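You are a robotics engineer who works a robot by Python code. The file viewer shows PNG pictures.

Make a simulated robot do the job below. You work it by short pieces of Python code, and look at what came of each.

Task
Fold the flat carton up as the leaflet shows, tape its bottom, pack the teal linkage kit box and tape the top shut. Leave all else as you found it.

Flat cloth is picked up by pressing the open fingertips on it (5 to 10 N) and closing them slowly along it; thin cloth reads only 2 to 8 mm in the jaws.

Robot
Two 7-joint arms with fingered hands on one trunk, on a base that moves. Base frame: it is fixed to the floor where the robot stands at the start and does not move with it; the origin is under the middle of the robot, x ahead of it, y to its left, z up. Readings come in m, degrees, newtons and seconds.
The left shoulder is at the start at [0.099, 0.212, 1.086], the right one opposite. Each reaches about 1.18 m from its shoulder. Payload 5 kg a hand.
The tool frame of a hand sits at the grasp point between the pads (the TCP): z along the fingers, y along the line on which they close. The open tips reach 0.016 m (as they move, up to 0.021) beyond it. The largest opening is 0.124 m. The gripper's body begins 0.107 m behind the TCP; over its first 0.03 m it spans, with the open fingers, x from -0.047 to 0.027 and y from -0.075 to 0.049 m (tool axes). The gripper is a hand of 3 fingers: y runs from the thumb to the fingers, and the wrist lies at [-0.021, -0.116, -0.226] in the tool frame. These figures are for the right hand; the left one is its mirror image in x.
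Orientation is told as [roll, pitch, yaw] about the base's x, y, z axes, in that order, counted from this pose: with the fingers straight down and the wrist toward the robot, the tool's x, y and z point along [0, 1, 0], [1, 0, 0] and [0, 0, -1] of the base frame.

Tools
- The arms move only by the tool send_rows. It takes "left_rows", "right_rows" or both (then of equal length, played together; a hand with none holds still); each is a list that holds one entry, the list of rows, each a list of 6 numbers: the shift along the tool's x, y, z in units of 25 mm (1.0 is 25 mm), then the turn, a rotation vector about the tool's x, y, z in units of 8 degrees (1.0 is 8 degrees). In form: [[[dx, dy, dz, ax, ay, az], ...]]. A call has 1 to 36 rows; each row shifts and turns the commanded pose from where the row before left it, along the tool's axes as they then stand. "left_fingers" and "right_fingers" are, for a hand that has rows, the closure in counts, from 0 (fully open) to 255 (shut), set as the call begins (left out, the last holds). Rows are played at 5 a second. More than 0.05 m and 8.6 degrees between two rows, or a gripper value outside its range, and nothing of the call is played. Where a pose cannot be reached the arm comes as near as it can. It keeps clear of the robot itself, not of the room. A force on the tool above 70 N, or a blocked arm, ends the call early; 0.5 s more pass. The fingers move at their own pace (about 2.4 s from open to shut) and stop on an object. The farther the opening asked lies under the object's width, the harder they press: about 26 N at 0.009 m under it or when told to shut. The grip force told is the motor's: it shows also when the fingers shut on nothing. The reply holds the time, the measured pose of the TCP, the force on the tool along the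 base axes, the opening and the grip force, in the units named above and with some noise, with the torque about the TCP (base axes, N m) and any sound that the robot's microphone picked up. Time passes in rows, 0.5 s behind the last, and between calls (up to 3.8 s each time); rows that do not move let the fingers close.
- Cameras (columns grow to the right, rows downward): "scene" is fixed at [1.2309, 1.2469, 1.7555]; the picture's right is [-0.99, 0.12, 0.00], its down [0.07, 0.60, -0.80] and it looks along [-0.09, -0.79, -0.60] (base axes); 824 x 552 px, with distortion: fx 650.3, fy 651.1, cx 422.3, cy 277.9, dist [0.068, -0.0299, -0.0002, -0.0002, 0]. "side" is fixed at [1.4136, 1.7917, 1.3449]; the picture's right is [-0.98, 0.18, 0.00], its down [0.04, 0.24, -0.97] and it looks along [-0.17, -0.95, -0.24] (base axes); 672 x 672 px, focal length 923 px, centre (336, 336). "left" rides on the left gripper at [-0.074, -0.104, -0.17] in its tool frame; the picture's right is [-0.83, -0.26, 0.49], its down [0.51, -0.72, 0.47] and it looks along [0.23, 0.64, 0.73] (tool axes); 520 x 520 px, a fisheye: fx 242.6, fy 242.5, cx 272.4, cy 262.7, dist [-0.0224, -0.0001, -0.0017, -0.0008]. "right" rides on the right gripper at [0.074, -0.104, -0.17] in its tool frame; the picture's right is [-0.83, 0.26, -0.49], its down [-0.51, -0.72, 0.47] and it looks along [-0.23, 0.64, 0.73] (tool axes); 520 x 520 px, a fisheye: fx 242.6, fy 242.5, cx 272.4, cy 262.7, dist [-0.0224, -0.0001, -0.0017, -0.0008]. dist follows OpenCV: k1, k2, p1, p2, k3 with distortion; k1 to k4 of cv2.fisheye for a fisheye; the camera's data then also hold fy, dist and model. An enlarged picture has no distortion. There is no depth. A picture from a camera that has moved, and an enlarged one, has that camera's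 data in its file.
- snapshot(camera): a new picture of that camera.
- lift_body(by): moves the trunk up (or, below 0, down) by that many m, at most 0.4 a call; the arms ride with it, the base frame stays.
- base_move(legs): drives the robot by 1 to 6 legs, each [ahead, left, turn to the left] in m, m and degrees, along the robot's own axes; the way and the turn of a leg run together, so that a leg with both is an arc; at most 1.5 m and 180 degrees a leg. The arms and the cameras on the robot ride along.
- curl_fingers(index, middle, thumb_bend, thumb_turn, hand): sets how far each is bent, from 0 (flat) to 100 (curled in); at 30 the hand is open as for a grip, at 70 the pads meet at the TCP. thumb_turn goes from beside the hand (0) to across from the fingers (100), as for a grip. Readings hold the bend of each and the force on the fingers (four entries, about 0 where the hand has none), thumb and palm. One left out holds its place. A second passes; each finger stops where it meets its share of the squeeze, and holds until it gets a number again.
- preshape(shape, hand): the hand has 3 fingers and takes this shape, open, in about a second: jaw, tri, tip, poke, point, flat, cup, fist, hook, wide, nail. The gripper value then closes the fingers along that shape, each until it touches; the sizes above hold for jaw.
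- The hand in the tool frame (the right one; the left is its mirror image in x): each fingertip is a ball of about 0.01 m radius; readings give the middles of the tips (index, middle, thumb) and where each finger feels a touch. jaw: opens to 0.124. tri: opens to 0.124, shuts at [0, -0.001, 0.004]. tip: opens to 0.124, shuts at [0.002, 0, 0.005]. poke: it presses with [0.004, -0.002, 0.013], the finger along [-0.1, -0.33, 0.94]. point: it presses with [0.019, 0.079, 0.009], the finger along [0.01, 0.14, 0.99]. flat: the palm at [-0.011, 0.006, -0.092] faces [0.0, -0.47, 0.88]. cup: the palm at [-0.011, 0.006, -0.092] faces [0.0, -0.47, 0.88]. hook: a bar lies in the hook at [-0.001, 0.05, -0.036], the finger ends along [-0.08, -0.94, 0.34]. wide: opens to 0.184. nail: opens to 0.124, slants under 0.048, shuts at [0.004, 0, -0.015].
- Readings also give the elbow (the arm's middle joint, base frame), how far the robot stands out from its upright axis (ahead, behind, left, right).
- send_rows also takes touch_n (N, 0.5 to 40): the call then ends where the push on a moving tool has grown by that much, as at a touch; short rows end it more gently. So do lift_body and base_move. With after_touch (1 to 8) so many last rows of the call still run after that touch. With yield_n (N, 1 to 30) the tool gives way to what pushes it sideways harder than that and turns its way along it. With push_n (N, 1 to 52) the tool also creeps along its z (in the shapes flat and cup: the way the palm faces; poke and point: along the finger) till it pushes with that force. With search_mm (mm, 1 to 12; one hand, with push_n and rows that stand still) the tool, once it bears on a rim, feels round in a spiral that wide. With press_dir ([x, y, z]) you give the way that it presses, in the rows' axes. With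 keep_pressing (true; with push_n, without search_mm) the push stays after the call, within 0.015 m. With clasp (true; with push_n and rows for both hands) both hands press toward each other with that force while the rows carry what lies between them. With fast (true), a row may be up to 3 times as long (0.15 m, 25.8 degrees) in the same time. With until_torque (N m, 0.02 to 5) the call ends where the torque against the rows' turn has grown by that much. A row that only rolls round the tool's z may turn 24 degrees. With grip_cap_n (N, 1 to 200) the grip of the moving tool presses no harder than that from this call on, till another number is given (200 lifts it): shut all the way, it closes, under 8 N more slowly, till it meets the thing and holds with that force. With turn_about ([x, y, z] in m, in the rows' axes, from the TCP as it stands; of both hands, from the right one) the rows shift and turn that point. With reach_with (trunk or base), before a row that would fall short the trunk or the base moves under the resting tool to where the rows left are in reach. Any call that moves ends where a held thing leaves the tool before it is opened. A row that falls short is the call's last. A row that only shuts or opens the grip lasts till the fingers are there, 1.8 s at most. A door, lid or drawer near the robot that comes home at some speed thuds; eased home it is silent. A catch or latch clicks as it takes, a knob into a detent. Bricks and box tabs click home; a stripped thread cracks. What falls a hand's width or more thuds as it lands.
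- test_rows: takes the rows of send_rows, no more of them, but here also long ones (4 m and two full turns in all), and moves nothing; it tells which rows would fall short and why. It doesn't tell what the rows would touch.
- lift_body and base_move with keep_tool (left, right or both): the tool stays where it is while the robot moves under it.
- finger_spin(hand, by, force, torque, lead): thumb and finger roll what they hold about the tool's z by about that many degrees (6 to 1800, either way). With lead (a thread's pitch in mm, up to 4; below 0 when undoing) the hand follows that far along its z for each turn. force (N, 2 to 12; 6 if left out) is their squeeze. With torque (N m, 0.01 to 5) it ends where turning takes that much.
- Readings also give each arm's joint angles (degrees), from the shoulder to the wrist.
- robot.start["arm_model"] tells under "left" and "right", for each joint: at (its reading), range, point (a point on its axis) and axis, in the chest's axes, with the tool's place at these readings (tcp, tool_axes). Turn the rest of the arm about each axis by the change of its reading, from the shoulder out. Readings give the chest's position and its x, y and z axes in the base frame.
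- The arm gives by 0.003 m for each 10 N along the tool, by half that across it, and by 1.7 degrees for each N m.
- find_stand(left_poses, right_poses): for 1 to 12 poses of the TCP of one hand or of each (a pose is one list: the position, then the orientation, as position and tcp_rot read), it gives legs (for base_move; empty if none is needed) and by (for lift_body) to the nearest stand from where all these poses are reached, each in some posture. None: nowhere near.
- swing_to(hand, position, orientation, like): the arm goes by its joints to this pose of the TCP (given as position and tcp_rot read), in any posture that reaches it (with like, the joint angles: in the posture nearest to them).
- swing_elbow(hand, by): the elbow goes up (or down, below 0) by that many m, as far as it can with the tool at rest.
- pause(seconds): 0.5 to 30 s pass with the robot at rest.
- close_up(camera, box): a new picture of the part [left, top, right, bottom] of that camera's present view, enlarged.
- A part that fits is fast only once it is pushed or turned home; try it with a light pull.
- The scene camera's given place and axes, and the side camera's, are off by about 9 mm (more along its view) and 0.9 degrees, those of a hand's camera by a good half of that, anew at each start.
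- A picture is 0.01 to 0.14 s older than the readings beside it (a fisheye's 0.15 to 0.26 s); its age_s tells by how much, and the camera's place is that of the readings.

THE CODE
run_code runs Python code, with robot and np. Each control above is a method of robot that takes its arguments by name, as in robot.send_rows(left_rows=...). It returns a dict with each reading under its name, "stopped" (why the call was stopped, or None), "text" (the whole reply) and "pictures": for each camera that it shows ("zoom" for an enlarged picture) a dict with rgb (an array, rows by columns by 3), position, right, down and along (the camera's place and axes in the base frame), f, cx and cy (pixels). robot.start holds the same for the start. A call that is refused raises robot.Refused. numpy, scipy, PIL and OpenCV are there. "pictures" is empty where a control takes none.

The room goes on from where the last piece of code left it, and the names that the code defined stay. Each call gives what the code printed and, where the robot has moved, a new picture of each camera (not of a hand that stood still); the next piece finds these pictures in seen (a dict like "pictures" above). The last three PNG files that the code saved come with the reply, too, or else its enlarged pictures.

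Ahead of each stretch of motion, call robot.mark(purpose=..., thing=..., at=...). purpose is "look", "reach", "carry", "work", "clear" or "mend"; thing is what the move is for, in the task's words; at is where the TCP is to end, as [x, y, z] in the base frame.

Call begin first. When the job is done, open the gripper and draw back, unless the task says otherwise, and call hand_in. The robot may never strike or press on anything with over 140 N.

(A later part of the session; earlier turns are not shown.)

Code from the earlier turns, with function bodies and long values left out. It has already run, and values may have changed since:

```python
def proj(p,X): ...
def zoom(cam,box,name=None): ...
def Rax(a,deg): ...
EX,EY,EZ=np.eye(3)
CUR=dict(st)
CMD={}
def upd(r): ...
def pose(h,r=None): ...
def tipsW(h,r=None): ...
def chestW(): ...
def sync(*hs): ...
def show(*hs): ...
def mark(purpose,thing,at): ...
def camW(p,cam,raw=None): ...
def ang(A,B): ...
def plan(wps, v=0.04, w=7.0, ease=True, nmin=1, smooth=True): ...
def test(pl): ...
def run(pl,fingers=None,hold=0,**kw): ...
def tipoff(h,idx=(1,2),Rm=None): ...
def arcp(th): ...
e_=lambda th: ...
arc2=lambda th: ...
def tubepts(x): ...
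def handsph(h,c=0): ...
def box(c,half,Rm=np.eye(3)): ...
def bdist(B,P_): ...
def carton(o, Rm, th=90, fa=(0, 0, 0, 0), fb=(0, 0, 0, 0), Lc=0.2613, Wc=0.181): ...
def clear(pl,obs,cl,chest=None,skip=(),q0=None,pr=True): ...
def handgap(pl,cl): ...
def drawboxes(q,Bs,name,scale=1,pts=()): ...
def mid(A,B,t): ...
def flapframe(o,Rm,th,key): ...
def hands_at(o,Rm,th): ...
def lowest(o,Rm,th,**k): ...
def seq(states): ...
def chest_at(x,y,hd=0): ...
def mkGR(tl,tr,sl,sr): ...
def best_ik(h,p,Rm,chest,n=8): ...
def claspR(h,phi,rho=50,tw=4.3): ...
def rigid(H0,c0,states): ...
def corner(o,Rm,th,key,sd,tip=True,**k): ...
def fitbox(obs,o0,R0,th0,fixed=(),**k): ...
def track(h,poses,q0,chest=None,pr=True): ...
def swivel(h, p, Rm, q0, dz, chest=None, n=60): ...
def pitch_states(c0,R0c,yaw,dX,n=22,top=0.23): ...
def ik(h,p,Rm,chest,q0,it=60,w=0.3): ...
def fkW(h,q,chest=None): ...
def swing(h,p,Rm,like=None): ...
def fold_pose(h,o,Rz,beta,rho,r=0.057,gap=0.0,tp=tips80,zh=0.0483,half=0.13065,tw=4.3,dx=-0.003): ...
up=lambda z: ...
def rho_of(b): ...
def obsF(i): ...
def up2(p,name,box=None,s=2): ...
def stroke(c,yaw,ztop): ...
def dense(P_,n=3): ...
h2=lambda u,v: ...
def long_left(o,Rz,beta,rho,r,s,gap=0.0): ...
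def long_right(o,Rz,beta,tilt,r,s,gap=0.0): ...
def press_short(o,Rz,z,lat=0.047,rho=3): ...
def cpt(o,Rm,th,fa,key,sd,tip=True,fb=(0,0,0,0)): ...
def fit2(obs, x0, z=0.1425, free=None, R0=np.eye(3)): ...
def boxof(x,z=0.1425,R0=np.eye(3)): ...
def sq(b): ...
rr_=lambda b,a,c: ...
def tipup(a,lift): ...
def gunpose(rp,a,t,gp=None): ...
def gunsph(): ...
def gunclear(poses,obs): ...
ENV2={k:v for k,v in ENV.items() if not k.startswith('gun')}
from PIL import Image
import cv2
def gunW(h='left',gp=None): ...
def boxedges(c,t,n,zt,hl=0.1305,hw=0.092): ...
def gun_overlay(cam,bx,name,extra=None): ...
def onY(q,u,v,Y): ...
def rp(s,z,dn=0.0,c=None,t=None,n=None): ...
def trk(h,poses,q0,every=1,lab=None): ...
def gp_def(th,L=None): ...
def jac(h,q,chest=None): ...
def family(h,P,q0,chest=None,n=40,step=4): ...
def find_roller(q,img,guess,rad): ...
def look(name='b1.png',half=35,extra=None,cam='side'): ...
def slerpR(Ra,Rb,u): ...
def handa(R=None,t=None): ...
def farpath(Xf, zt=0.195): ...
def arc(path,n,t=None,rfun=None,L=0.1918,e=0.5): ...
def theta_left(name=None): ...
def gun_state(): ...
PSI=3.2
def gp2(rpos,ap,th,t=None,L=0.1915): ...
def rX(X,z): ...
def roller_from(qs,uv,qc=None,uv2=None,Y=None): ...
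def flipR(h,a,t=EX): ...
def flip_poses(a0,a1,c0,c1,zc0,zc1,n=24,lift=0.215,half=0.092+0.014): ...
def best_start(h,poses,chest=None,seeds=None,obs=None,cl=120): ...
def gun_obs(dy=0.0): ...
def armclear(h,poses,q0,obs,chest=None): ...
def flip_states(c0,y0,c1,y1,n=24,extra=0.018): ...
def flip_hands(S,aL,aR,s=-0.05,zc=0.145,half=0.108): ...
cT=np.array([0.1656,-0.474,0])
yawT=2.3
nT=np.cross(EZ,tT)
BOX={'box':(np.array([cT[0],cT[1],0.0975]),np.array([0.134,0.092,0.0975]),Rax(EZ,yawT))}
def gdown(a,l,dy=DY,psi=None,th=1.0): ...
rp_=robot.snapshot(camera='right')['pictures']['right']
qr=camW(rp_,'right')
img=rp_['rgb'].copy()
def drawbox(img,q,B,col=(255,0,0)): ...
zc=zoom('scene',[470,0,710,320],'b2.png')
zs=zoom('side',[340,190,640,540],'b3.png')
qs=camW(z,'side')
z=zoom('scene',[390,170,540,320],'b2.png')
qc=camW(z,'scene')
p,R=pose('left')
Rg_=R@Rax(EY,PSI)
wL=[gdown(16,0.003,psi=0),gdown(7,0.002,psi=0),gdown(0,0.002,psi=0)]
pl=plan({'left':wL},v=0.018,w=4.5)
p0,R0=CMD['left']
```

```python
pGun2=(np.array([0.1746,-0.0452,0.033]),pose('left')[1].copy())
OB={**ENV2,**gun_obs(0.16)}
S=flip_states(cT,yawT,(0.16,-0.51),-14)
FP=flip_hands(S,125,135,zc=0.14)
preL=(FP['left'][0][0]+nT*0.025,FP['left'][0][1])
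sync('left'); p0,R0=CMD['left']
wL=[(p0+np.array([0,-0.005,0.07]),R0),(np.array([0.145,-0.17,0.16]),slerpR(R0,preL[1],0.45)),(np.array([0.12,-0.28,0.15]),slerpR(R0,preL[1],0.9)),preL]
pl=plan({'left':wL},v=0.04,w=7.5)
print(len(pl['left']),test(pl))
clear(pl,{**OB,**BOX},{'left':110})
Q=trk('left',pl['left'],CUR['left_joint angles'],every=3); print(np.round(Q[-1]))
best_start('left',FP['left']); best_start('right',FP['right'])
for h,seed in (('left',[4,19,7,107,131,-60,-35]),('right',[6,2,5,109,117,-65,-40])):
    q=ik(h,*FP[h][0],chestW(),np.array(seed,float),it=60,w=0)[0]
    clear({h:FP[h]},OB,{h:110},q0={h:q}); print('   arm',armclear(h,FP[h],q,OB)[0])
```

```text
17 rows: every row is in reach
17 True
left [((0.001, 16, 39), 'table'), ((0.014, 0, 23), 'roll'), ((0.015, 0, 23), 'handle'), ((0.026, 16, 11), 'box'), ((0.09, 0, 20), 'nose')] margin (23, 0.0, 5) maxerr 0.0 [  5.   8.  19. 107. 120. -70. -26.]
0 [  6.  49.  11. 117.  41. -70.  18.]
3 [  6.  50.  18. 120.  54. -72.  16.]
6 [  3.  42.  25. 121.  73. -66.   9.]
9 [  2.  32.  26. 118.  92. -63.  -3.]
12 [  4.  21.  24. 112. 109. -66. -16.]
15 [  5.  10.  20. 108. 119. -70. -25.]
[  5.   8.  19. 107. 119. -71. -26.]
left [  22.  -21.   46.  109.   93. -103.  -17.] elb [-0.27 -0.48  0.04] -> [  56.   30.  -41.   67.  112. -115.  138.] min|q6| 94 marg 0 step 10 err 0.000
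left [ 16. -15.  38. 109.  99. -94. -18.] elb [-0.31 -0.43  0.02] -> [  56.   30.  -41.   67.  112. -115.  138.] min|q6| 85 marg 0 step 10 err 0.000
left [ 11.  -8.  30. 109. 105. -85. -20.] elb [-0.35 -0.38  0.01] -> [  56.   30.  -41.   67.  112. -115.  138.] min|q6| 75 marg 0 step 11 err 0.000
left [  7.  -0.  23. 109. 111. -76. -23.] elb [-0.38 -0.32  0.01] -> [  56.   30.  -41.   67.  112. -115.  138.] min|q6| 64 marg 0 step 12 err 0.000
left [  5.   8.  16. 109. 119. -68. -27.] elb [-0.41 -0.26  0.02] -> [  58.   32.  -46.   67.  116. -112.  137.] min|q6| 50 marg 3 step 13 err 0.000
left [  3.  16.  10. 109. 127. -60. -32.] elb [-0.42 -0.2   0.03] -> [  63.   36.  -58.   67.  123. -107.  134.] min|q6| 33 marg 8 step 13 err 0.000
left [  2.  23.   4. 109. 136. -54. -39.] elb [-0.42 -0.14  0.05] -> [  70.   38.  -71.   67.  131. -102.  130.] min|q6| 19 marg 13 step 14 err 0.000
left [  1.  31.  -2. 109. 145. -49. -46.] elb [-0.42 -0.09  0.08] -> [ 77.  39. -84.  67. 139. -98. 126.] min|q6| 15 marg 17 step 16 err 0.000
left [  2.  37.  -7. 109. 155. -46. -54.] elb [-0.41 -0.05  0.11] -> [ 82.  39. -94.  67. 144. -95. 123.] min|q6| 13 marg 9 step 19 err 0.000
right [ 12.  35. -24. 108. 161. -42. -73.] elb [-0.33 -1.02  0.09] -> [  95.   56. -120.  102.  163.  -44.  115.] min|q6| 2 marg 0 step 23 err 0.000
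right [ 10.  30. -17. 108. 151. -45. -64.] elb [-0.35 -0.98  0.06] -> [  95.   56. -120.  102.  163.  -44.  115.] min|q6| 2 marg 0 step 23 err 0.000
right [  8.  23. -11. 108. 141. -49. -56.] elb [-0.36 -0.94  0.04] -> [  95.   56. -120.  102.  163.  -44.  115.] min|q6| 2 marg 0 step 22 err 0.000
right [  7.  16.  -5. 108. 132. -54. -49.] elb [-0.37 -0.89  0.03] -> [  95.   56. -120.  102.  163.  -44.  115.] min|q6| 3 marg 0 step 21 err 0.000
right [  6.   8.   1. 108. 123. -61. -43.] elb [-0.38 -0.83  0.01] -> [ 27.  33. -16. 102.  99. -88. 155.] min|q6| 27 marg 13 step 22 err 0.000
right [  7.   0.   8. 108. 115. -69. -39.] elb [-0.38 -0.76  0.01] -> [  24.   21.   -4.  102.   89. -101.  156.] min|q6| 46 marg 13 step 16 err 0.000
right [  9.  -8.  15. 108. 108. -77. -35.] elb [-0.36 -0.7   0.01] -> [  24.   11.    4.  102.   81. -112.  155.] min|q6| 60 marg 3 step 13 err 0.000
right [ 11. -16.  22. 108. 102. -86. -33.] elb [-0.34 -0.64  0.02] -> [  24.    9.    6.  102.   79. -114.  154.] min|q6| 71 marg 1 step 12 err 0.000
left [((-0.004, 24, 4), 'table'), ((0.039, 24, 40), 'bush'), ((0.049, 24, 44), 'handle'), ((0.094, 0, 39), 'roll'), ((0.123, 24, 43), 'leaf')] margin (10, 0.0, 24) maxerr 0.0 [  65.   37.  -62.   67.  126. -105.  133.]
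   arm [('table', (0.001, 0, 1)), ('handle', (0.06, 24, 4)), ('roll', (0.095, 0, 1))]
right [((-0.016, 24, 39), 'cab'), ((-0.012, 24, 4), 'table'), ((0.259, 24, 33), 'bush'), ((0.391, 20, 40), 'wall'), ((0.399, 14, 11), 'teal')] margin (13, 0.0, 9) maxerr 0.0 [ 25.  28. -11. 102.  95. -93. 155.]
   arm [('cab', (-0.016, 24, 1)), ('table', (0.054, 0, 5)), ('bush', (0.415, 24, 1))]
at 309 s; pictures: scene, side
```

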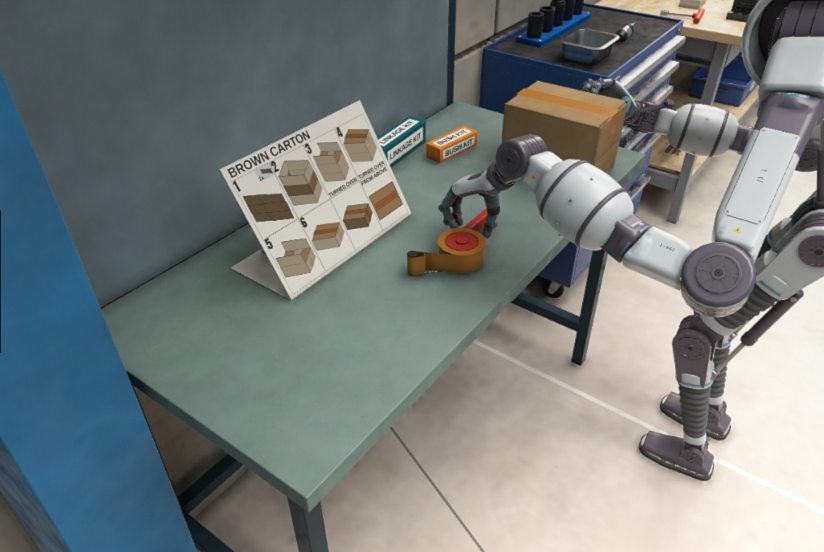

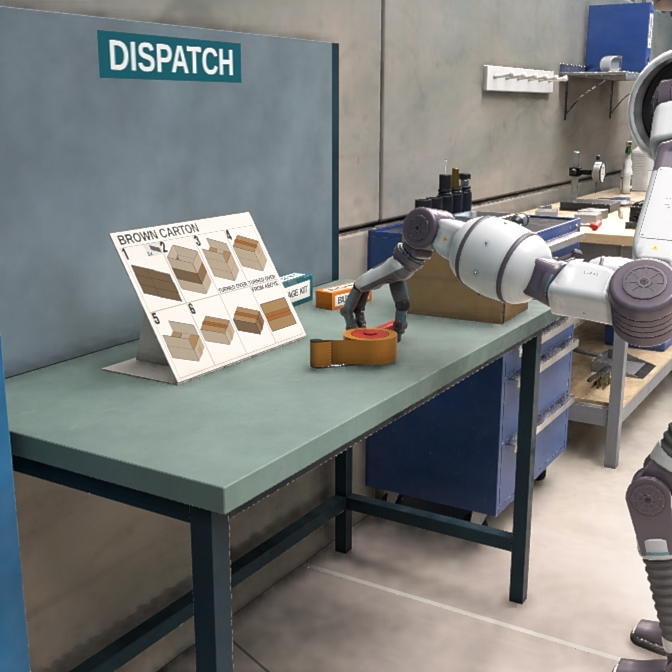

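```python
OB['cab']=(np.array([0.44,-1.19,-0.3]),np.array([0.27,0.31,0.43]),np.eye(3))
for (aL,aR,zc,s,land,yw) in ((108,120,0.133,-0.05,(0.15,-0.45),-4),(105,115,0.135,-0.04,(0.14,-0.45),-6),(100,110,0.135,-0.03,(0.13,-0.45),-6)):
    S=flip_states(cT,yawT,land,yw); FP=flip_hands(S,aL,aR,s=s,zc=zc); print('----',aL,aR,zc,s,land,yw)
    for h,seed in (('left',[4,19,7,107,121,-50,-15]),('right',[6,4,5,109,112,-58,-25])):
        q=ik(h,*FP[h][0],chestW(),np.array(seed,float),it=60,w=0)[0]
        clear({h:FP[h]},OB,{h:125},q0={h:q}); a_,Q=armclear(h,FP[h],q,OB); print('   arm',a_,np.round(q),'min|q6|',np.round(np.abs(Q[:,5]).min()))
```

```text
---- 108 120 0.133 -0.05 (0.15, -0.45) -4
left [((0.004, 24, 40), 'table'), ((0.019, 24, 43), 'handle'), ((0.037, 24, 43), 'roll'), ((0.059, 24, 39), 'leaf'), ((0.087, 24, 39), 'leafbase')] margin (7, 0.0, 24) maxerr 0.0 [  58.   43.  -55.   70.  134. -108.  149.]
   arm [('table', (0.022, 0, 1)), ('handle', (0.033, 24, 4)), ('roll', (0.046, 24, 4))] [ -1.  21.   7. 113. 120. -51. -14.] min|q6| 31.0
right [((-0.038, 24, 43), 'cab'), ((0.008, 24, 4), 'table'), ((0.209, 24, 33), 'bush'), ((0.327, 20, 40), 'wall'), ((0.361, 24, 33), 'teal')] margin (9, 0.0, 24) maxerr 0.0 [ 37.  27. -25.  90. 106. -98. 163.]
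   arm [('cab', (-0.009, 24, 4)), ('table', (0.069, 0, 5)), ('bush', (0.319, 24, 1))] [  4.   5.   4. 112. 111. -58. -24.] min|q6| 44.0
---- 105 115 0.135 -0.04 (0.14, -0.45) -6
left [((-0.005, 24, 40), 'table'), ((0.013, 24, 43), 'handle'), ((0.036, 24, 43), 'roll'), ((0.064, 24, 39), 'leaf'), ((0.086, 24, 39), 'leafbase')] margin (6, 0.0, 24) maxerr 0.0 [  58.   43.  -57.   71.  135. -109.  150.]
   arm [('table', (0.029, 0, 1)), ('handle', (0.029, 24, 4)), ('roll', (0.045, 24, 4))] [ -0.  23.   6. 113. 119. -49.  -9.] min|q6| 31.0
right [((-0.028, 24, 43), 'cab'), ((0.01, 24, 4), 'table'), ((0.229, 24, 33), 'bush'), ((0.351, 19, 40), 'wall'), ((0.381, 23, 33), 'teal')] margin (5, 0.0, 23) maxerr 0.0 [ 34.  27. -24.  93. 108. -96. 167.]
   arm [('cab', (0.0, 24, 5)), ('table', (0.073, 0, 5)), ('bush', (0.331, 24, 1))] [  4.   7.   3. 112. 108. -55. -17.] min|q6| 44.0
---- 100 110 0.135 -0.03 (0.13, -0.45) -6
left [((-0.015, 24, 40), 'table'), ((0.005, 24, 43), 'handle'), ((0.029, 24, 43), 'roll'), ((0.07, 24, 39), 'leaf'), ((0.084, 24, 39), 'leafbase')] margin (6, 0.0, 24) maxerr 0.0 [  57.   45.  -58.   73.  138. -109.  154.]
   arm [('handle', (0.022, 24, 4)), ('roll', (0.037, 24, 4)), ('table', (0.039, 0, 1))] [  1.  26.   4. 114. 117. -45.  -3.] min|q6| 31.0
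right [((-0.019, 24, 43), 'cab'), ((0.015, 24, 4), 'table'), ((0.246, 24, 33), 'bush'), ((0.365, 18, 40), 'wall'), ((0.397, 23, 33), 'teal')] margin (1, 0.0, 24) maxerr 0.0 [ 33.  29. -25.  95. 112. -95. 171.]
   arm [('cab', (-0.0, 24, 5)), ('table', (0.077, 0, 5)), ('bush', (0.336, 24, 1))] [  5.   9.   1. 113. 105. -52. -10.] min|q6| 44.0
at 309 s; pictures: none, as the robot has not moved
```

```python
def flip_plan(land,yw,aL,aR,zL,zR,s=-0.05,tot=168,n=24,half=0.108,extra=0.018):
    out={'left':[],'right':[]}; H=0.195; S=[]
    for k in range(n+1):
        u=k/n; ue=0.5*u+0.5*(0.5-0.5*np.cos(np.pi*u)); ph=np.radians(tot)*ue; w=0.5-0.5*np.cos(np.pi*u)
        c=cT[:2]+(np.array(land)-cT[:2])*w
        low=0.134*abs(np.sin(ph))+H/2*abs(np.cos(ph))
        lo2=np.hypot(0.134,H/2) if 54<np.degrees(ph)<126 else low
        z=lo2+extra*min(1,np.sin(ph)*4 if u<0.5 else (1-u)*5+0.1)
        S.append((np.array([c[0],c[1],z]),Rax(EZ,yawT+(yw-yawT)*w)@Rax(EY,np.degrees(ph))))
    for c,Rm in S:
        for h,sg,a,zc in (('left',1,aL,zL),('right',-1,aR,zR)):
            out[h].append((c+Rm@np.array([s,sg*half,zc-0.0975]),Rm@flipR(h,a)))
    zend=0.195-zL; dz=zend-out['left'][-1][0][2]
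    for h in out:
        p,R=out[h][-1]; out[h]+= [(p+np.array([0,0,dz*k/3]),R) for k in (1,2,3)]
    return out,S
for args in (((0.15,-0.48),-8,108,148,0.133,0.115),((0.15,-0.49),-12,108,150,0.13,0.115),((0.15,-0.47),-5,110,145,0.133,0.118)):
    FP,S=flip_plan(*args); print('----',args,FP['left'][-1][0],FP['right'][-1][0])
    for h,seed in (('left',[0,19,7,113,119,-52,-14]),('right',[9,2,5,104,123,-72,-56])):
        q=ik(h,*FP[h][0],chestW(),np.array(seed,float),it=60,w=0)[0]
        clear({h:FP[h]},OB,{h:140},q0={h:q}); a_,Q=armclear(h,FP[h],q,OB); print('   arm',a_,np.round(q),'min|q6|',np.round(np.abs(Q[:,5]).min()))
```

```text
---- ((0.15, -0.48), -8, 108, 148, 0.133, 0.115) [ 0.2208 -0.3809  0.062 ] [ 0.187  -0.5943  0.0796]
left [((0.009, 27, 4), 'table'), ((0.038, 27, 43), 'handle'), ((0.068, 27, 44), 'roll'), ((0.09, 27, 39), 'leaf'), ((0.094, 27, 40), 'bush')] margin (9, 0.0, 24) maxerr 0.0 [  60.   41.  -56.   72.  128. -105.  140.]
   arm [('table', (0.022, 0, 1)), ('handle', (0.046, 27, 4)), ('roll', (0.078, 27, 4))] [ -1.  20.   8. 113. 119. -52. -13.] min|q6| 34.0
right [((0.003, 27, 4), 'table'), ((0.024, 27, 43), 'cab'), ((0.256, 27, 33), 'bush'), ((0.38, 24, 40), 'wall'), ((0.403, 27, 33), 'teal')] margin (12, 0.0, 12) maxerr 0.0 [ 27.  30. -16. 109.  85. -86. 140.]
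   arm [('cab', (0.031, 27, 5)), ('table', (0.043, 0, 5)), ('bush', (0.403, 27, 1))] [  9.   3.   5. 100. 124. -74. -57.] min|q6| 35.0
---- ((0.15, -0.49), -12, 108, 150, 0.13, 0.115) [ 0.2269 -0.3959  0.065 ] [ 0.1789 -0.6066  0.0797]
left [((0.012, 27, 4), 'table'), ((0.049, 27, 44), 'handle'), ((0.064, 27, 40), 'bush'), ((0.086, 27, 44), 'roll'), ((0.104, 27, 39), 'leaf')] margin (7, 0.0, 24) maxerr 0.0 [  64.   38.  -60.   69.  128. -107.  138.]
   arm [('table', (0.019, 0, 1)), ('handle', (0.052, 27, 4)), ('roll', (0.098, 27, 4))] [ -1.  20.   8. 113. 119. -52. -13.] min|q6| 35.0
right [((0.003, 27, 4), 'table'), ((0.031, 27, 39), 'cab'), ((0.27, 27, 33), 'bush'), ((0.407, 27, 40), 'wall'), ((0.418, 27, 33), 'teal')] margin (11, 0.0, 12) maxerr 0.0 [ 22.  27. -10. 112.  81. -87. 141.]
   arm [('cab', (0.031, 27, 1)), ('table', (0.043, 0, 5)), ('bush', (0.425, 0, 1))] [ 10.   3.   5. 100. 125. -75. -58.] min|q6| 34.0
---- ((0.15, -0.47), -5, 110, 145, 0.133, 0.118) [ 0.2155 -0.3673  0.062 ] [ 0.1936 -0.5822  0.0767]
left [((0.007, 27, 4), 'table'), ((0.035, 27, 43), 'handle'), ((0.057, 27, 44), 'roll'), ((0.086, 27, 39), 'leaf'), ((0.118, 27, 40), 'bush')] margin (12, 0.0, 24) maxerr 0.0 [  57.   43.  -53.   75.  127. -102.  140.]
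   arm [('table', (0.018, 0, 1)), ('handle', (0.048, 27, 4)), ('roll', (0.066, 27, 4))] [ -0.  19.   9. 112. 120. -53. -15.] min|q6| 34.0
right [((0.001, 27, 4), 'table'), ((0.003, 27, 43), 'cab'), ((0.242, 27, 33), 'bush'), ((0.358, 27, 40), 'wall'), ((0.39, 27, 33), 'teal')] margin (13, 0.0, 11) maxerr 0.0 [ 31.  31. -20. 105.  89. -87. 140.]
   arm [('cab', (0.015, 27, 5)), ('table', (0.045, 0, 5)), ('bush', (0.38, 27, 1))] [  9.   3.   5. 102. 123. -72. -53.] min|q6| 35.0
at 309 s; pictures: none, as the robot has not moved
```

```python
FP,S=flip_plan((0.15,-0.495),-14,108,150,0.13,0.107)
preL=(FP['left'][0][0]+nT*0.012,FP['left'][0][1]); preR=(FP['right'][0][0]-nT*0.012,FP['right'][0][1])
sync('left','right'); p0,R0=CMD['left']
wL=[(p0+np.array([0,-0.005,0.07]),R0),(np.array([0.145,-0.17,0.16]),slerpR(R0,preL[1],0.45)),(np.array([0.12,-0.28,0.145]),slerpR(R0,preL[1],0.9)),preL]
pl=plan({'left':wL},v=0.04,w=7.5); n=len(pl['left'])
pr,Rr=CMD['right']; v=np.clip(np.arange(1,n+1)/n*2-1,0,1); v=0.5-0.5*np.cos(np.pi*v)
pl['right']=[(pr+(preR[0]-pr)*x,slerpR(Rr,preR[1],x)) for x in v]
print(n,test(pl))
clear(pl,{**OB,**BOX},{'left':140,'right':140})
print(armclear('left',pl['left'],CUR['left_joint angles'],OB)[0],armclear('right',pl['right'],CUR['right_joint angles'],OB)[0])
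mark('reach','carton: clasp it to turn it upright',preL[0])
r=run(pl,fingers={'right':140},hold=1)
show('left','right'); print(tipsW('left'),tipsW('right'))
```

```text
17 rows: every row is in reach
17 True
left [((0.008, 0, 23), 'handle'), ((0.008, 0, 23), 'roll'), ((0.013, 16, 11), 'box'), ((0.019, 16, 39), 'table'), ((0.089, 0, 20), 'nose')] margin (23, 0.0, 6) maxerr 0.0 [  2.   9.  17. 112. 110. -64.  -7.]
right [((0.013, 16, 11), 'box'), ((0.035, 16, 27), 'table'), ((0.043, 16, 39), 'cab'), ((0.301, 16, 23), 'bush'), ((0.441, 16, 33), 'handle')] margin (27, 0.0, 0) maxerr 0.0 [ 10.   8.   2.  98. 130. -73. -62.]
[('table', (0.019, 16, 1)), ('roll', (0.064, 13, 1)), ('handle', (0.112, 16, 1))] [('cab', (0.043, 16, 1)), ('table', (0.066, 16, 1)), ('bush', (0.433, 16, 1))]
t 313.2 stopped: None
left p [ 0.1109 -0.3573  0.1282] z [ 0.04 -1.   -0.  ] y [0.95 0.04 0.31] F [-0.5  0.2  0.2] M [-0.01  0.   -0.01] w 0.0563 g 0.1 ff [0.0, 0.0, 0.0, 0.1, 0.1, 0.1] q [  1.  13.  15. 112. 112. -60.  -9.]
right p [ 0.1208 -0.5958  0.1074] z [-0.04  1.   -0.  ] y [0.5  0.02 0.87] F [-0.1  0.  -0.4] M [ 0.01 -0.    0.01] w 0.0559 g 0.1 ff [0.0, 0.0, 0.0, 0.1, 0.0, 0.0] q [ 10.  16.  -6.  99. 139. -66. -68.]
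[[ 0.1447 -0.3613  0.1486]
 [ 0.1522 -0.3608  0.1256]
 [ 0.0731 -0.3629  0.1158]] [[ 0.1332 -0.5898  0.1451]
 [ 0.1525 -0.5893  0.1316]
 [ 0.1008 -0.5937  0.0743]]
at 313 s; pictures: scene, right, left, side
```

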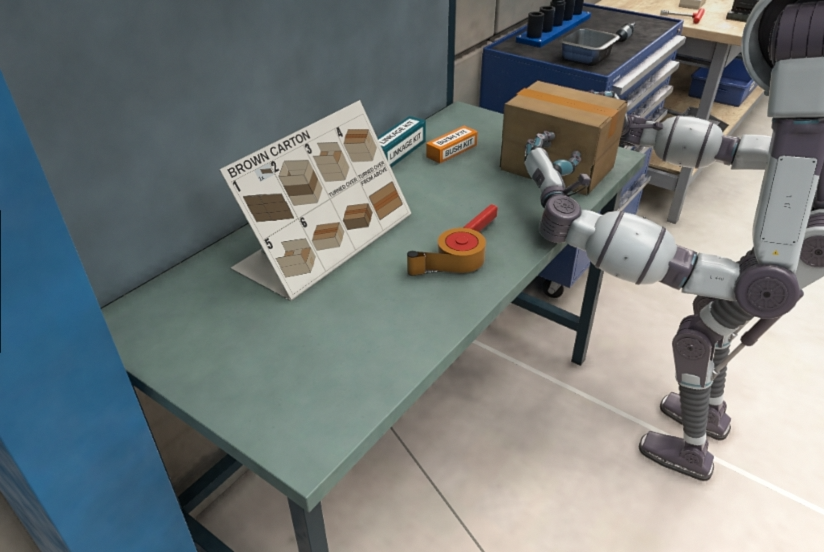

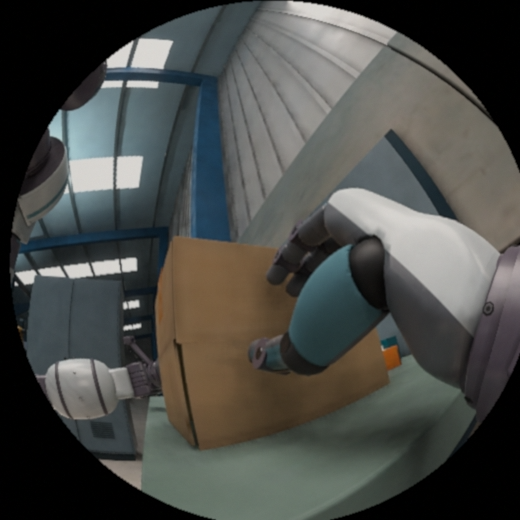

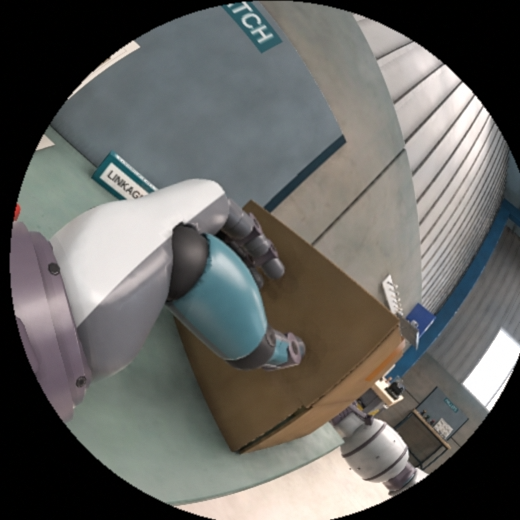

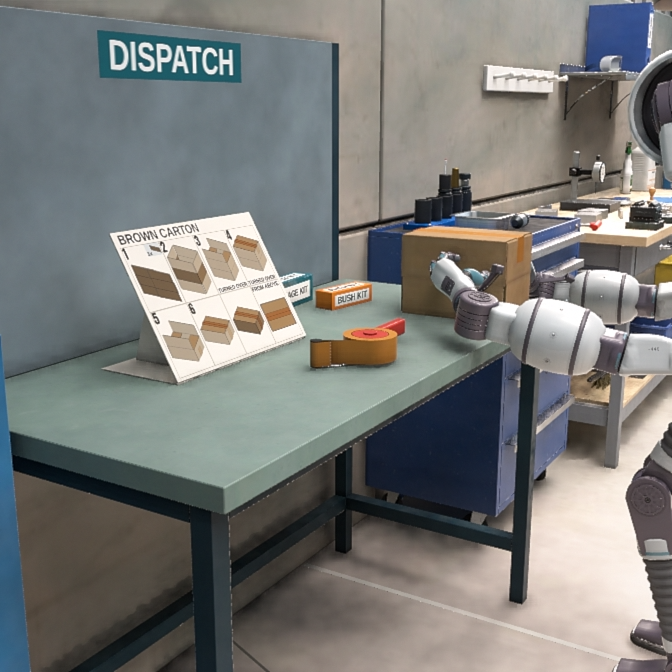

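```python
r=upd(robot.swing_elbow(hand='right',by=-0.03)); show('right')
for h in ('left','right'):
    Q=trk(h,FP[h],CUR[h+'_joint angles'],every=3)
print(test({'left':FP['left'],'right':FP['right']}))
```

```text
t 314.5 stopped: None
right p [ 0.1208 -0.5961  0.1073] z [-0.04  1.    0.  ] y [0.5  0.02 0.87] F [-0.1  0.   0.8] M [ 0.01 -0.01  0.02] w 0.0559 g 0.1 ff [0.1, 0.0, 0.0, 0.0, 0.0, 0.0] q [ 10.   3.   6.  98. 126. -77. -59.]
0 [  1.  12.  14. 112. 112. -60.  -9.]
3 [  1.  21.  11. 121. 103. -52.  18.]
6 [  5.  33.   7. 125.  93. -52.  52.]
9 [ 16.  42.   0. 123.  91. -61.  82.]
12 [ 31.  46. -11. 115.  96. -76. 103.]
15 [ 45.  44. -23. 103. 104. -91. 119.]
18 [  54.   41.  -32.   91.  112. -103.  132.]
21 [  58.   37.  -40.   80.  118. -111.  141.]
24 [  60.   34.  -46.   70.  122. -115.  145.]
27 [  59.   34.  -49.   66.  120. -114.  141.]
0 [ 10.   3.   5.  98. 125. -76. -60.]
3 [  7.   6.   3. 110. 120. -62. -40.]
6 [  4.  14.  -1. 121. 107. -45. -10.]
9 [  6.  26.  -7. 130.  80. -33.  41.]
12 [ 10.  25.  -4. 134.  60. -52.  83.]
15 [ 16.  25.  -4. 134.  59. -72. 110.]
18 [ 21.  25.  -4. 130.  66. -84. 130.]
21 [ 22.  24.  -4. 124.  74. -90. 141.]
24 [ 22.  24.  -5. 117.  79. -92. 146.]
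27 [ 20.  24.  -6. 115.  78. -90. 142.]
28 rows: every row is in reach
True
at 314 s; pictures: scene, side
```

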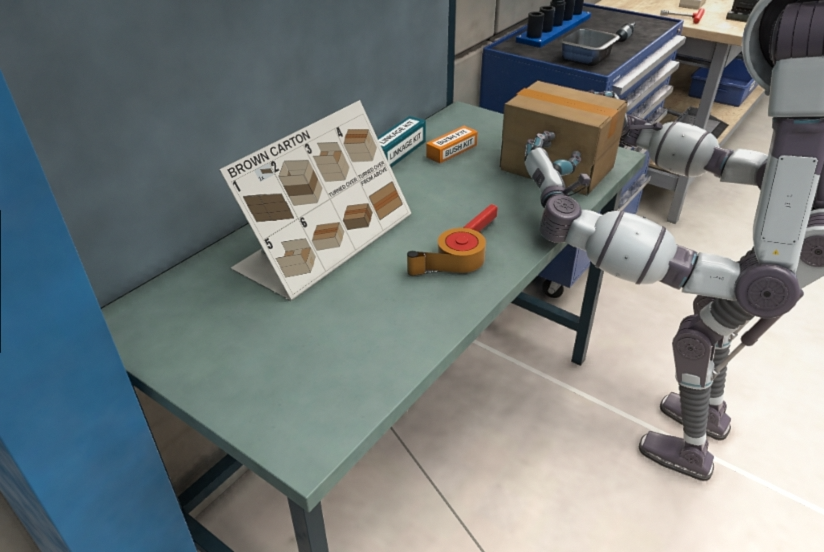

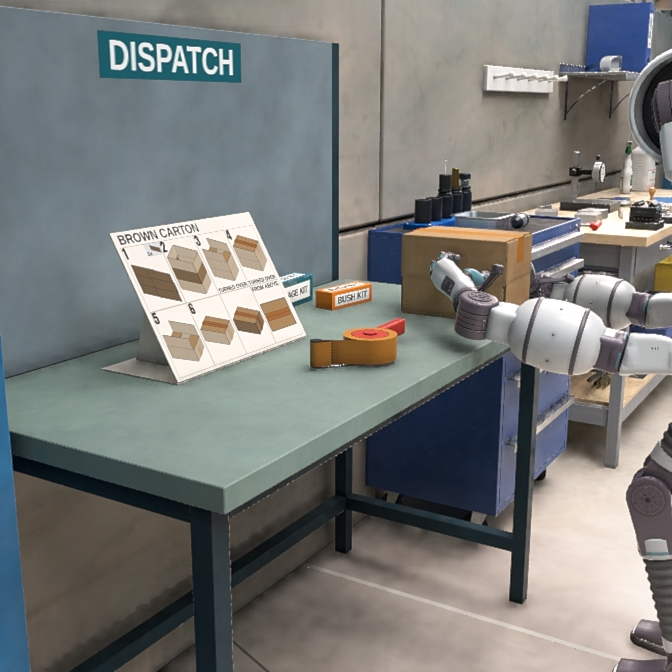

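```python
mark('carry','carton: turn it upright',FP['left'][-1][0])
c0={h:[(CMD[h][0]+(FP[h][0][0]-CMD[h][0])*x,FP[h][0][1]) for x in (0.4,0.8,1.0)] for h in ('left','right')}
r=run(c0,hold=4,clasp=True,push_n=7)
show('left','right')
print(CMD['left'][0],CMD['right'][0],FP['left'][0][0],FP['right'][0][0])
```

```text
t 316.4 stopped: None
left p [ 0.1103 -0.3672  0.1272] z [ 0.04 -1.   -0.  ] y [0.95 0.04 0.31] F [-2.4  5.7  0.3] M [-0.   -0.04 -0.13] w 0.0578 g 0.1 ff [2.3, 0.0, 0.1, 0.0, 3.8, 0.0] q [  1.  12.  14. 112. 112. -60.  -9.]
right p [ 0.1217 -0.5854  0.1087] z [-0.04  1.    0.01] y [0.5  0.01 0.87] F [ 0.9 -4.9 -0.2] M [0.17 0.1  0.  ] w 0.0562 g 0.1 ff [5.1, 0.0, 0.1, 0.1, 1.0, 0.1] q [ 10.   3.   5.  98. 125. -76. -60.]
[ 0.1103 -0.3672  0.1272] [ 0.1217 -0.5854  0.1087] [ 0.1113 -0.3681  0.13  ] [ 0.12   -0.5839  0.107 ]
at 316 s; pictures: scene, right, left, side
```

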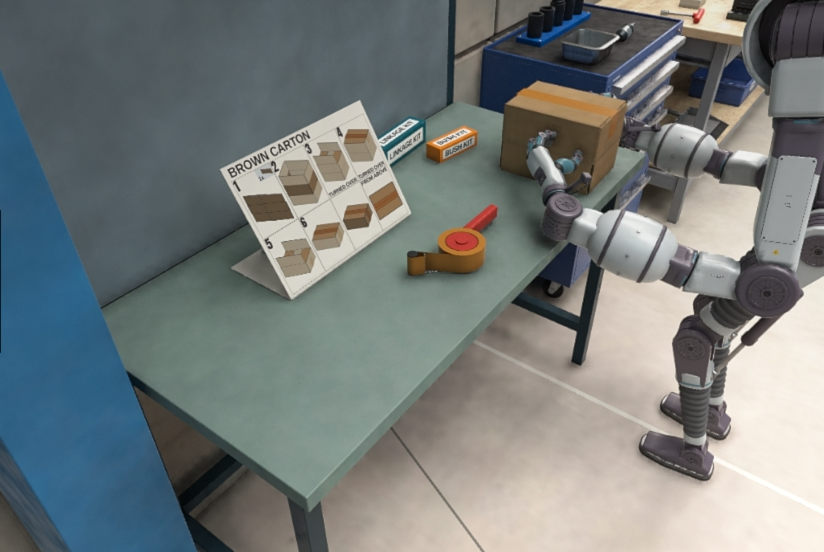

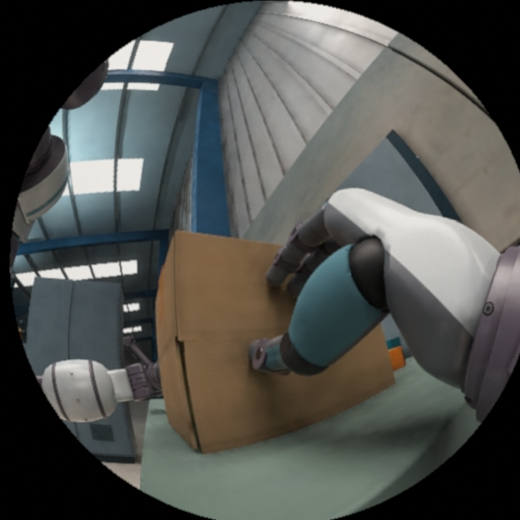

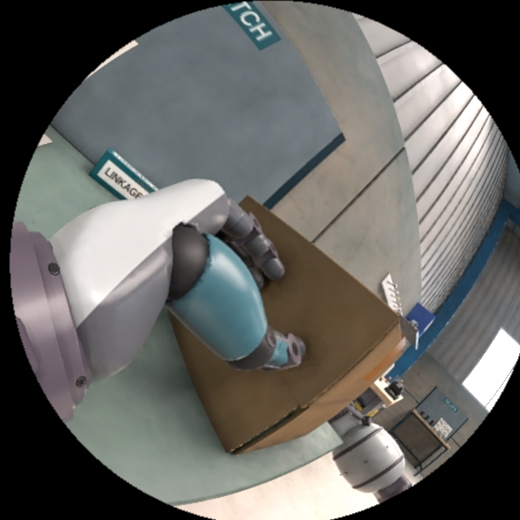

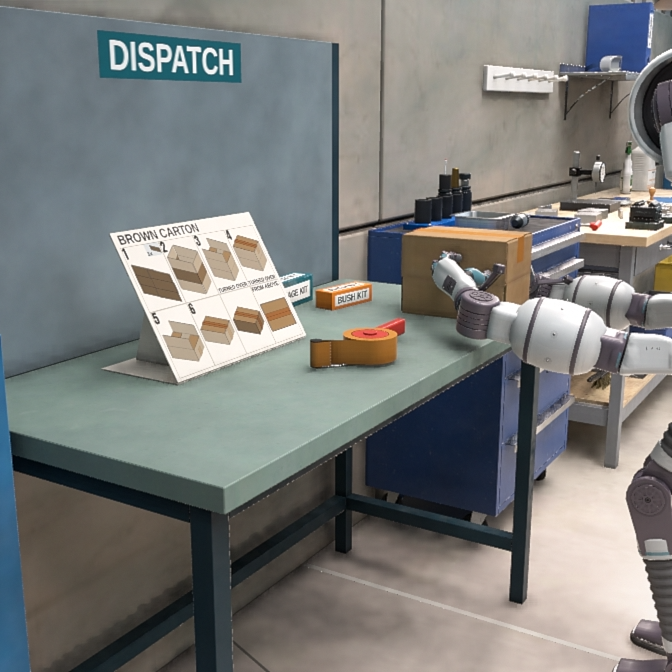

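```python
_,S=flip_plan((0.15,-0.495),-14,108,150,0.13,0.107,n=30)
c0_,R0_=S[0]
REL={h:(R0_.T@(CMD[h][0]-c0_),R0_.T@CMD[h][1]) for h in ('left','right')}
FP2={h:[(c+Rm@REL[h][0],Rm@REL[h][1]) for c,Rm in S] for h in REL}
seg={h:[FP2[h][0]]*2+FP2[h][1:13] for h in FP2}
r=run(seg,clasp=True,push_n=11)
show('left','right')
for h in ('left','right'):
    Q=trk(h,FP2[h][13:],CUR[h+'_joint angles'],every=4)
```

```text
t 319.7 stopped: None
left p [ 0.1702 -0.3721  0.2433] z [-0.06 -1.   -0.  ] y [ 0.71 -0.04 -0.7 ] F [ 2.5 10.6 -0.8] M [0.07 0.02 0.19] w 0.0579 g 0.1 ff [7.5, 0.3, 0.1, 0.0, 2.8, 0.0] q [ 19.  44.  -1. 122.  91. -64.  86.]
right p [ 0.1415 -0.59    0.2311] z [ 0.07  1.   -0.  ] y [ 1.   -0.07 -0.04] F [ -2.3 -10.9  -1. ] M [ 0.11 -0.01 -0.17] w 0.0565 g 0.0 ff [8.0, 0.0, 0.0, 0.0, 2.7, 0.1] q [  6.  23.  -4. 131.  73. -39.  50.]
0 [ 23.  45.  -4. 121.  93. -68.  92.]
4 [ 39.  46. -17. 109. 101. -84. 112.]
8 [ 51.  42. -29.  96. 109. -99. 127.]
12 [  57.   38.  -38.   84.  117. -108.  139.]
16 [  60.   35.  -45.   73.  122. -114.  145.]
0 [  6.  23.  -3. 133.  67. -43.  62.]
4 [ 12.  21.  -2. 135.  57. -66.  97.]
8 [ 19.  22.  -2. 132.  62. -83. 121.]
12 [ 22.  22.  -2. 126.  70. -92. 137.]
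16 [ 21.  22.  -3. 119.  76. -94. 145.]
at 320 s; pictures: scene, right, left, side
```

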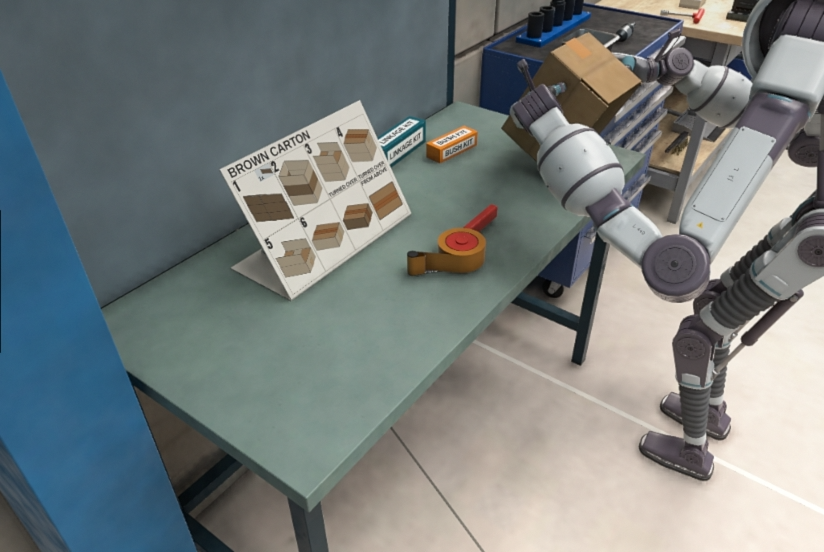

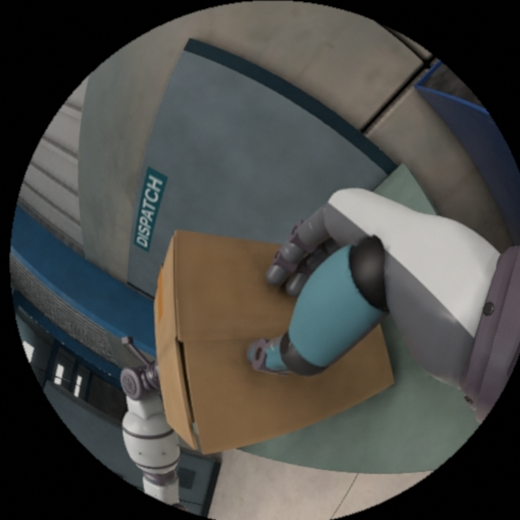

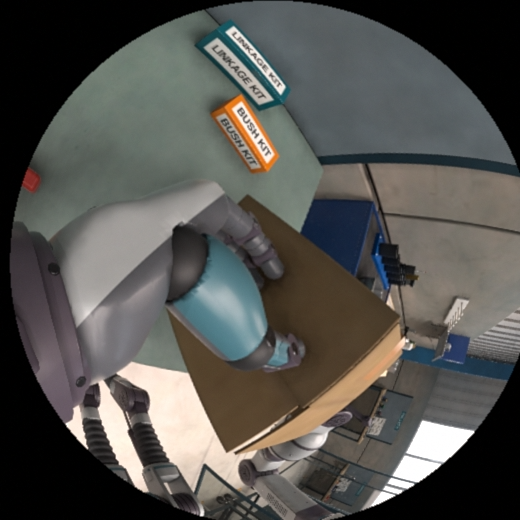

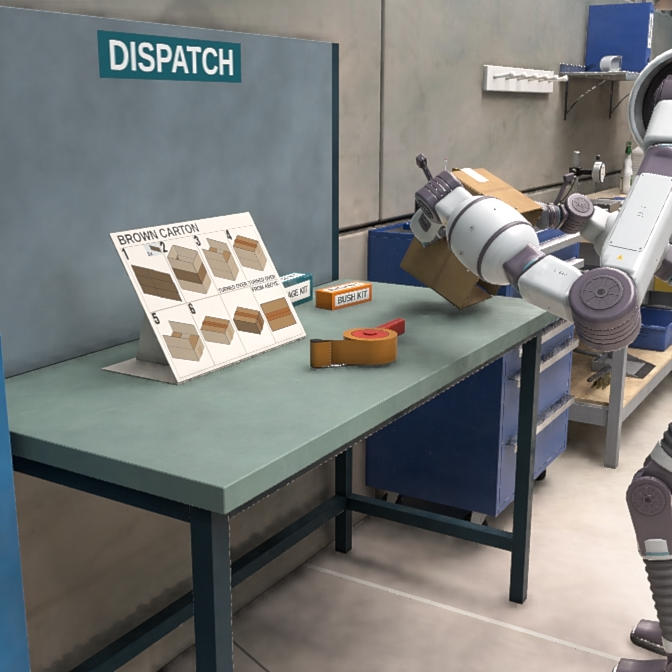

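```python
def flipseg(i0,i1):
    c0_,R0_=S[i0]; REL={h:(R0_.T@(CMD[h][0]-c0_),R0_.T@CMD[h][1]) for h in ('left','right')}
    return {h:[(c+Rm@REL[h][0],Rm@REL[h][1]) for c,Rm in S[i0+1:i1+1]] for h in REL}
print(test(flipseg(12,30)))
r=run(flipseg(12,26),clasp=True,push_n=11)
show('left','right')
```

```text
18 rows: every row is in reach
True
t 323.7 stopped: None
left p [ 0.2337 -0.4015  0.1575] z [-0.23 -0.97  0.01] y [-0.69  0.16 -0.7 ] F [ 2.7 10.5 -2.4] M [ 0.18 -0.   -0.04] w 0.0578 g 0.1 ff [6.0, 1.2, 0.1, 0.0, 3.7, 0.1] q [  57.   36.  -36.   80.  116. -112.  142.]
right p [ 0.1718 -0.6107  0.1739] z [ 0.22  0.97 -0.01] y [-0.05  0.   -1.  ] F [ -2.8 -11.1   0.7] M [-0.15 -0.04 -0.11] w 0.0562 g 0.1 ff [7.4, 0.0, 0.0, 0.1, 3.5, 0.1] q [ 22.  20.  -1. 125.  71. -95. 139.]
at 324 s; pictures: scene, right, left, side
```

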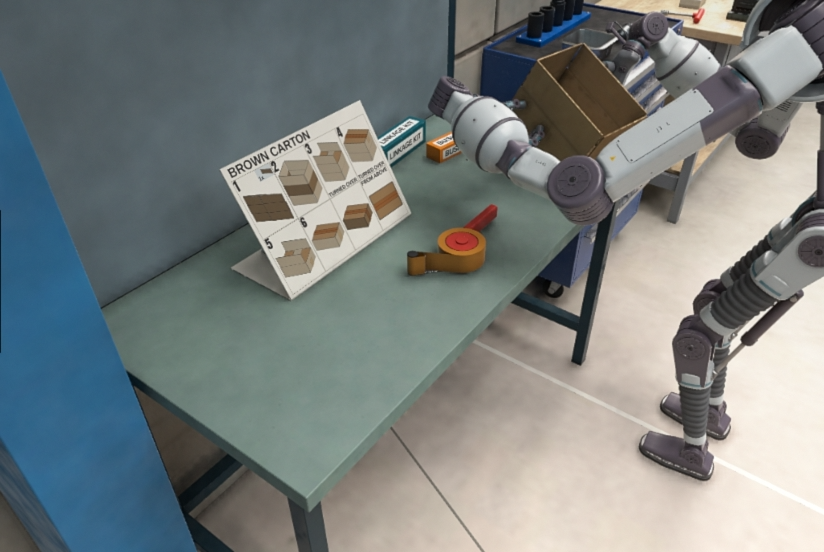

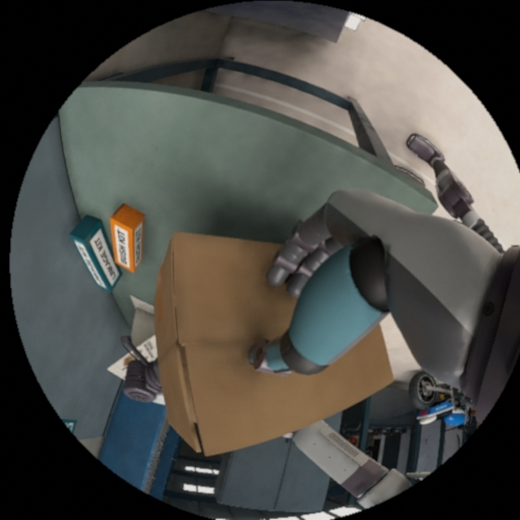

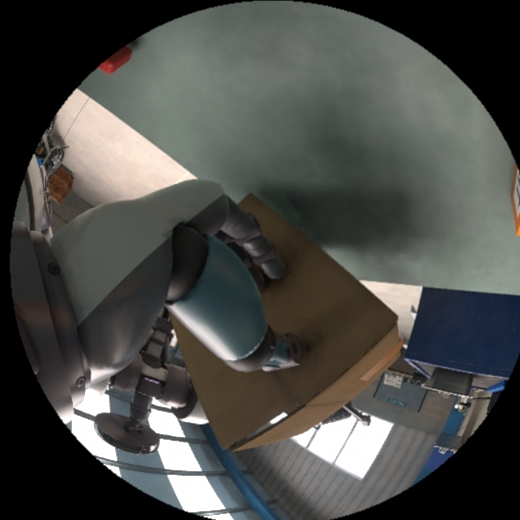

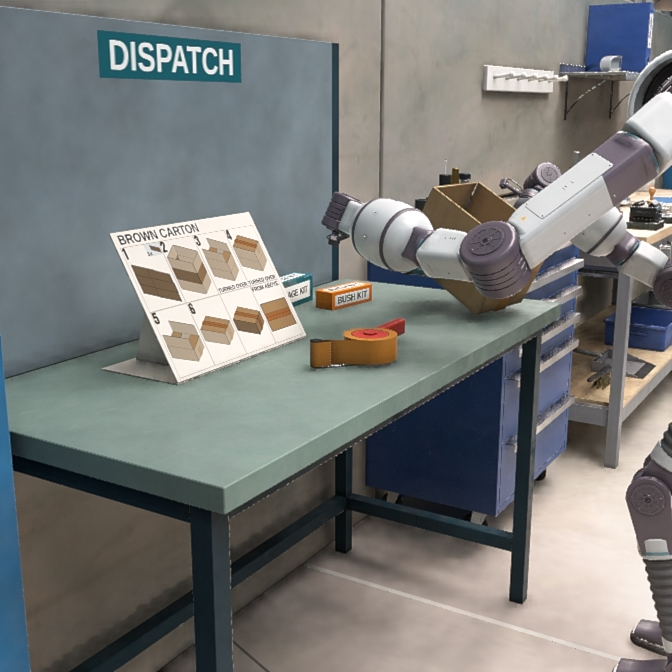

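```python
seg=flipseg(26,30)
dz=0.071-seg['left'][-1][0][2]; print(dz)
for h in seg:
    p,R=seg[h][-1]; seg[h]+=[(p+np.array([0,0,dz*x]),R) for x in (0.25,0.5,0.72,0.9,1)]
print(test(seg))
clear(seg,OB,{'left':140,'right':140})
r=run(seg,clasp=True,push_n=8)
show('left','right')
z=zoom('side',[380,190,560,370],'b1.png'); qs=camW(z,'side')
```

```text
-0.0351177742896861
9 rows: every row is in reach
True
left [((0.017, 8, 4), 'table'), ((0.047, 8, 44), 'handle'), ((0.05, 8, 40), 'bush'), ((0.094, 8, 44), 'roll'), ((0.112, 8, 39), 'leaf')] margin (1, 0.0, 1) maxerr 0.0 [  62.   35.  -54.   67.  124. -112.  139.]
right [((0.013, 8, 4), 'table'), ((0.043, 8, 39), 'cab'), ((0.281, 7, 11), 'bush'), ((0.42, 3, 40), 'wall'), ((0.428, 8, 33), 'teal')] margin (19, 0.0, 0) maxerr 0.0 [ 20.  24.  -6. 115.  78. -90. 142.]
t 326.4 stopped: None
left p [ 0.2319 -0.4032  0.0709] z [-0.25 -0.97  0.  ] y [-0.84  0.21 -0.5 ] F [2.9 7.7 0.3] M [-0.01  0.1   0.23] w 0.0576 g 0.0 ff [2.4, 0.0, 0.0, 0.1, 6.5, 0.1] q [  58.   32.  -44.   67.  117. -116.  143.]
right p [ 0.1711 -0.614   0.0896] z [ 0.23  0.97 -0.02] y [-0.3   0.06 -0.95] F [-2.8 -9.5 -0.6] M [-0.21  0.1  -0.01] w 0.0559 g 0.1 ff [6.6, 0.1, 0.0, 0.1, 2.5, 0.2] q [ 20.  19.  -2. 115.  74. -96. 141.]
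at 326 s; pictures: scene, right, left, side, b1.png
```

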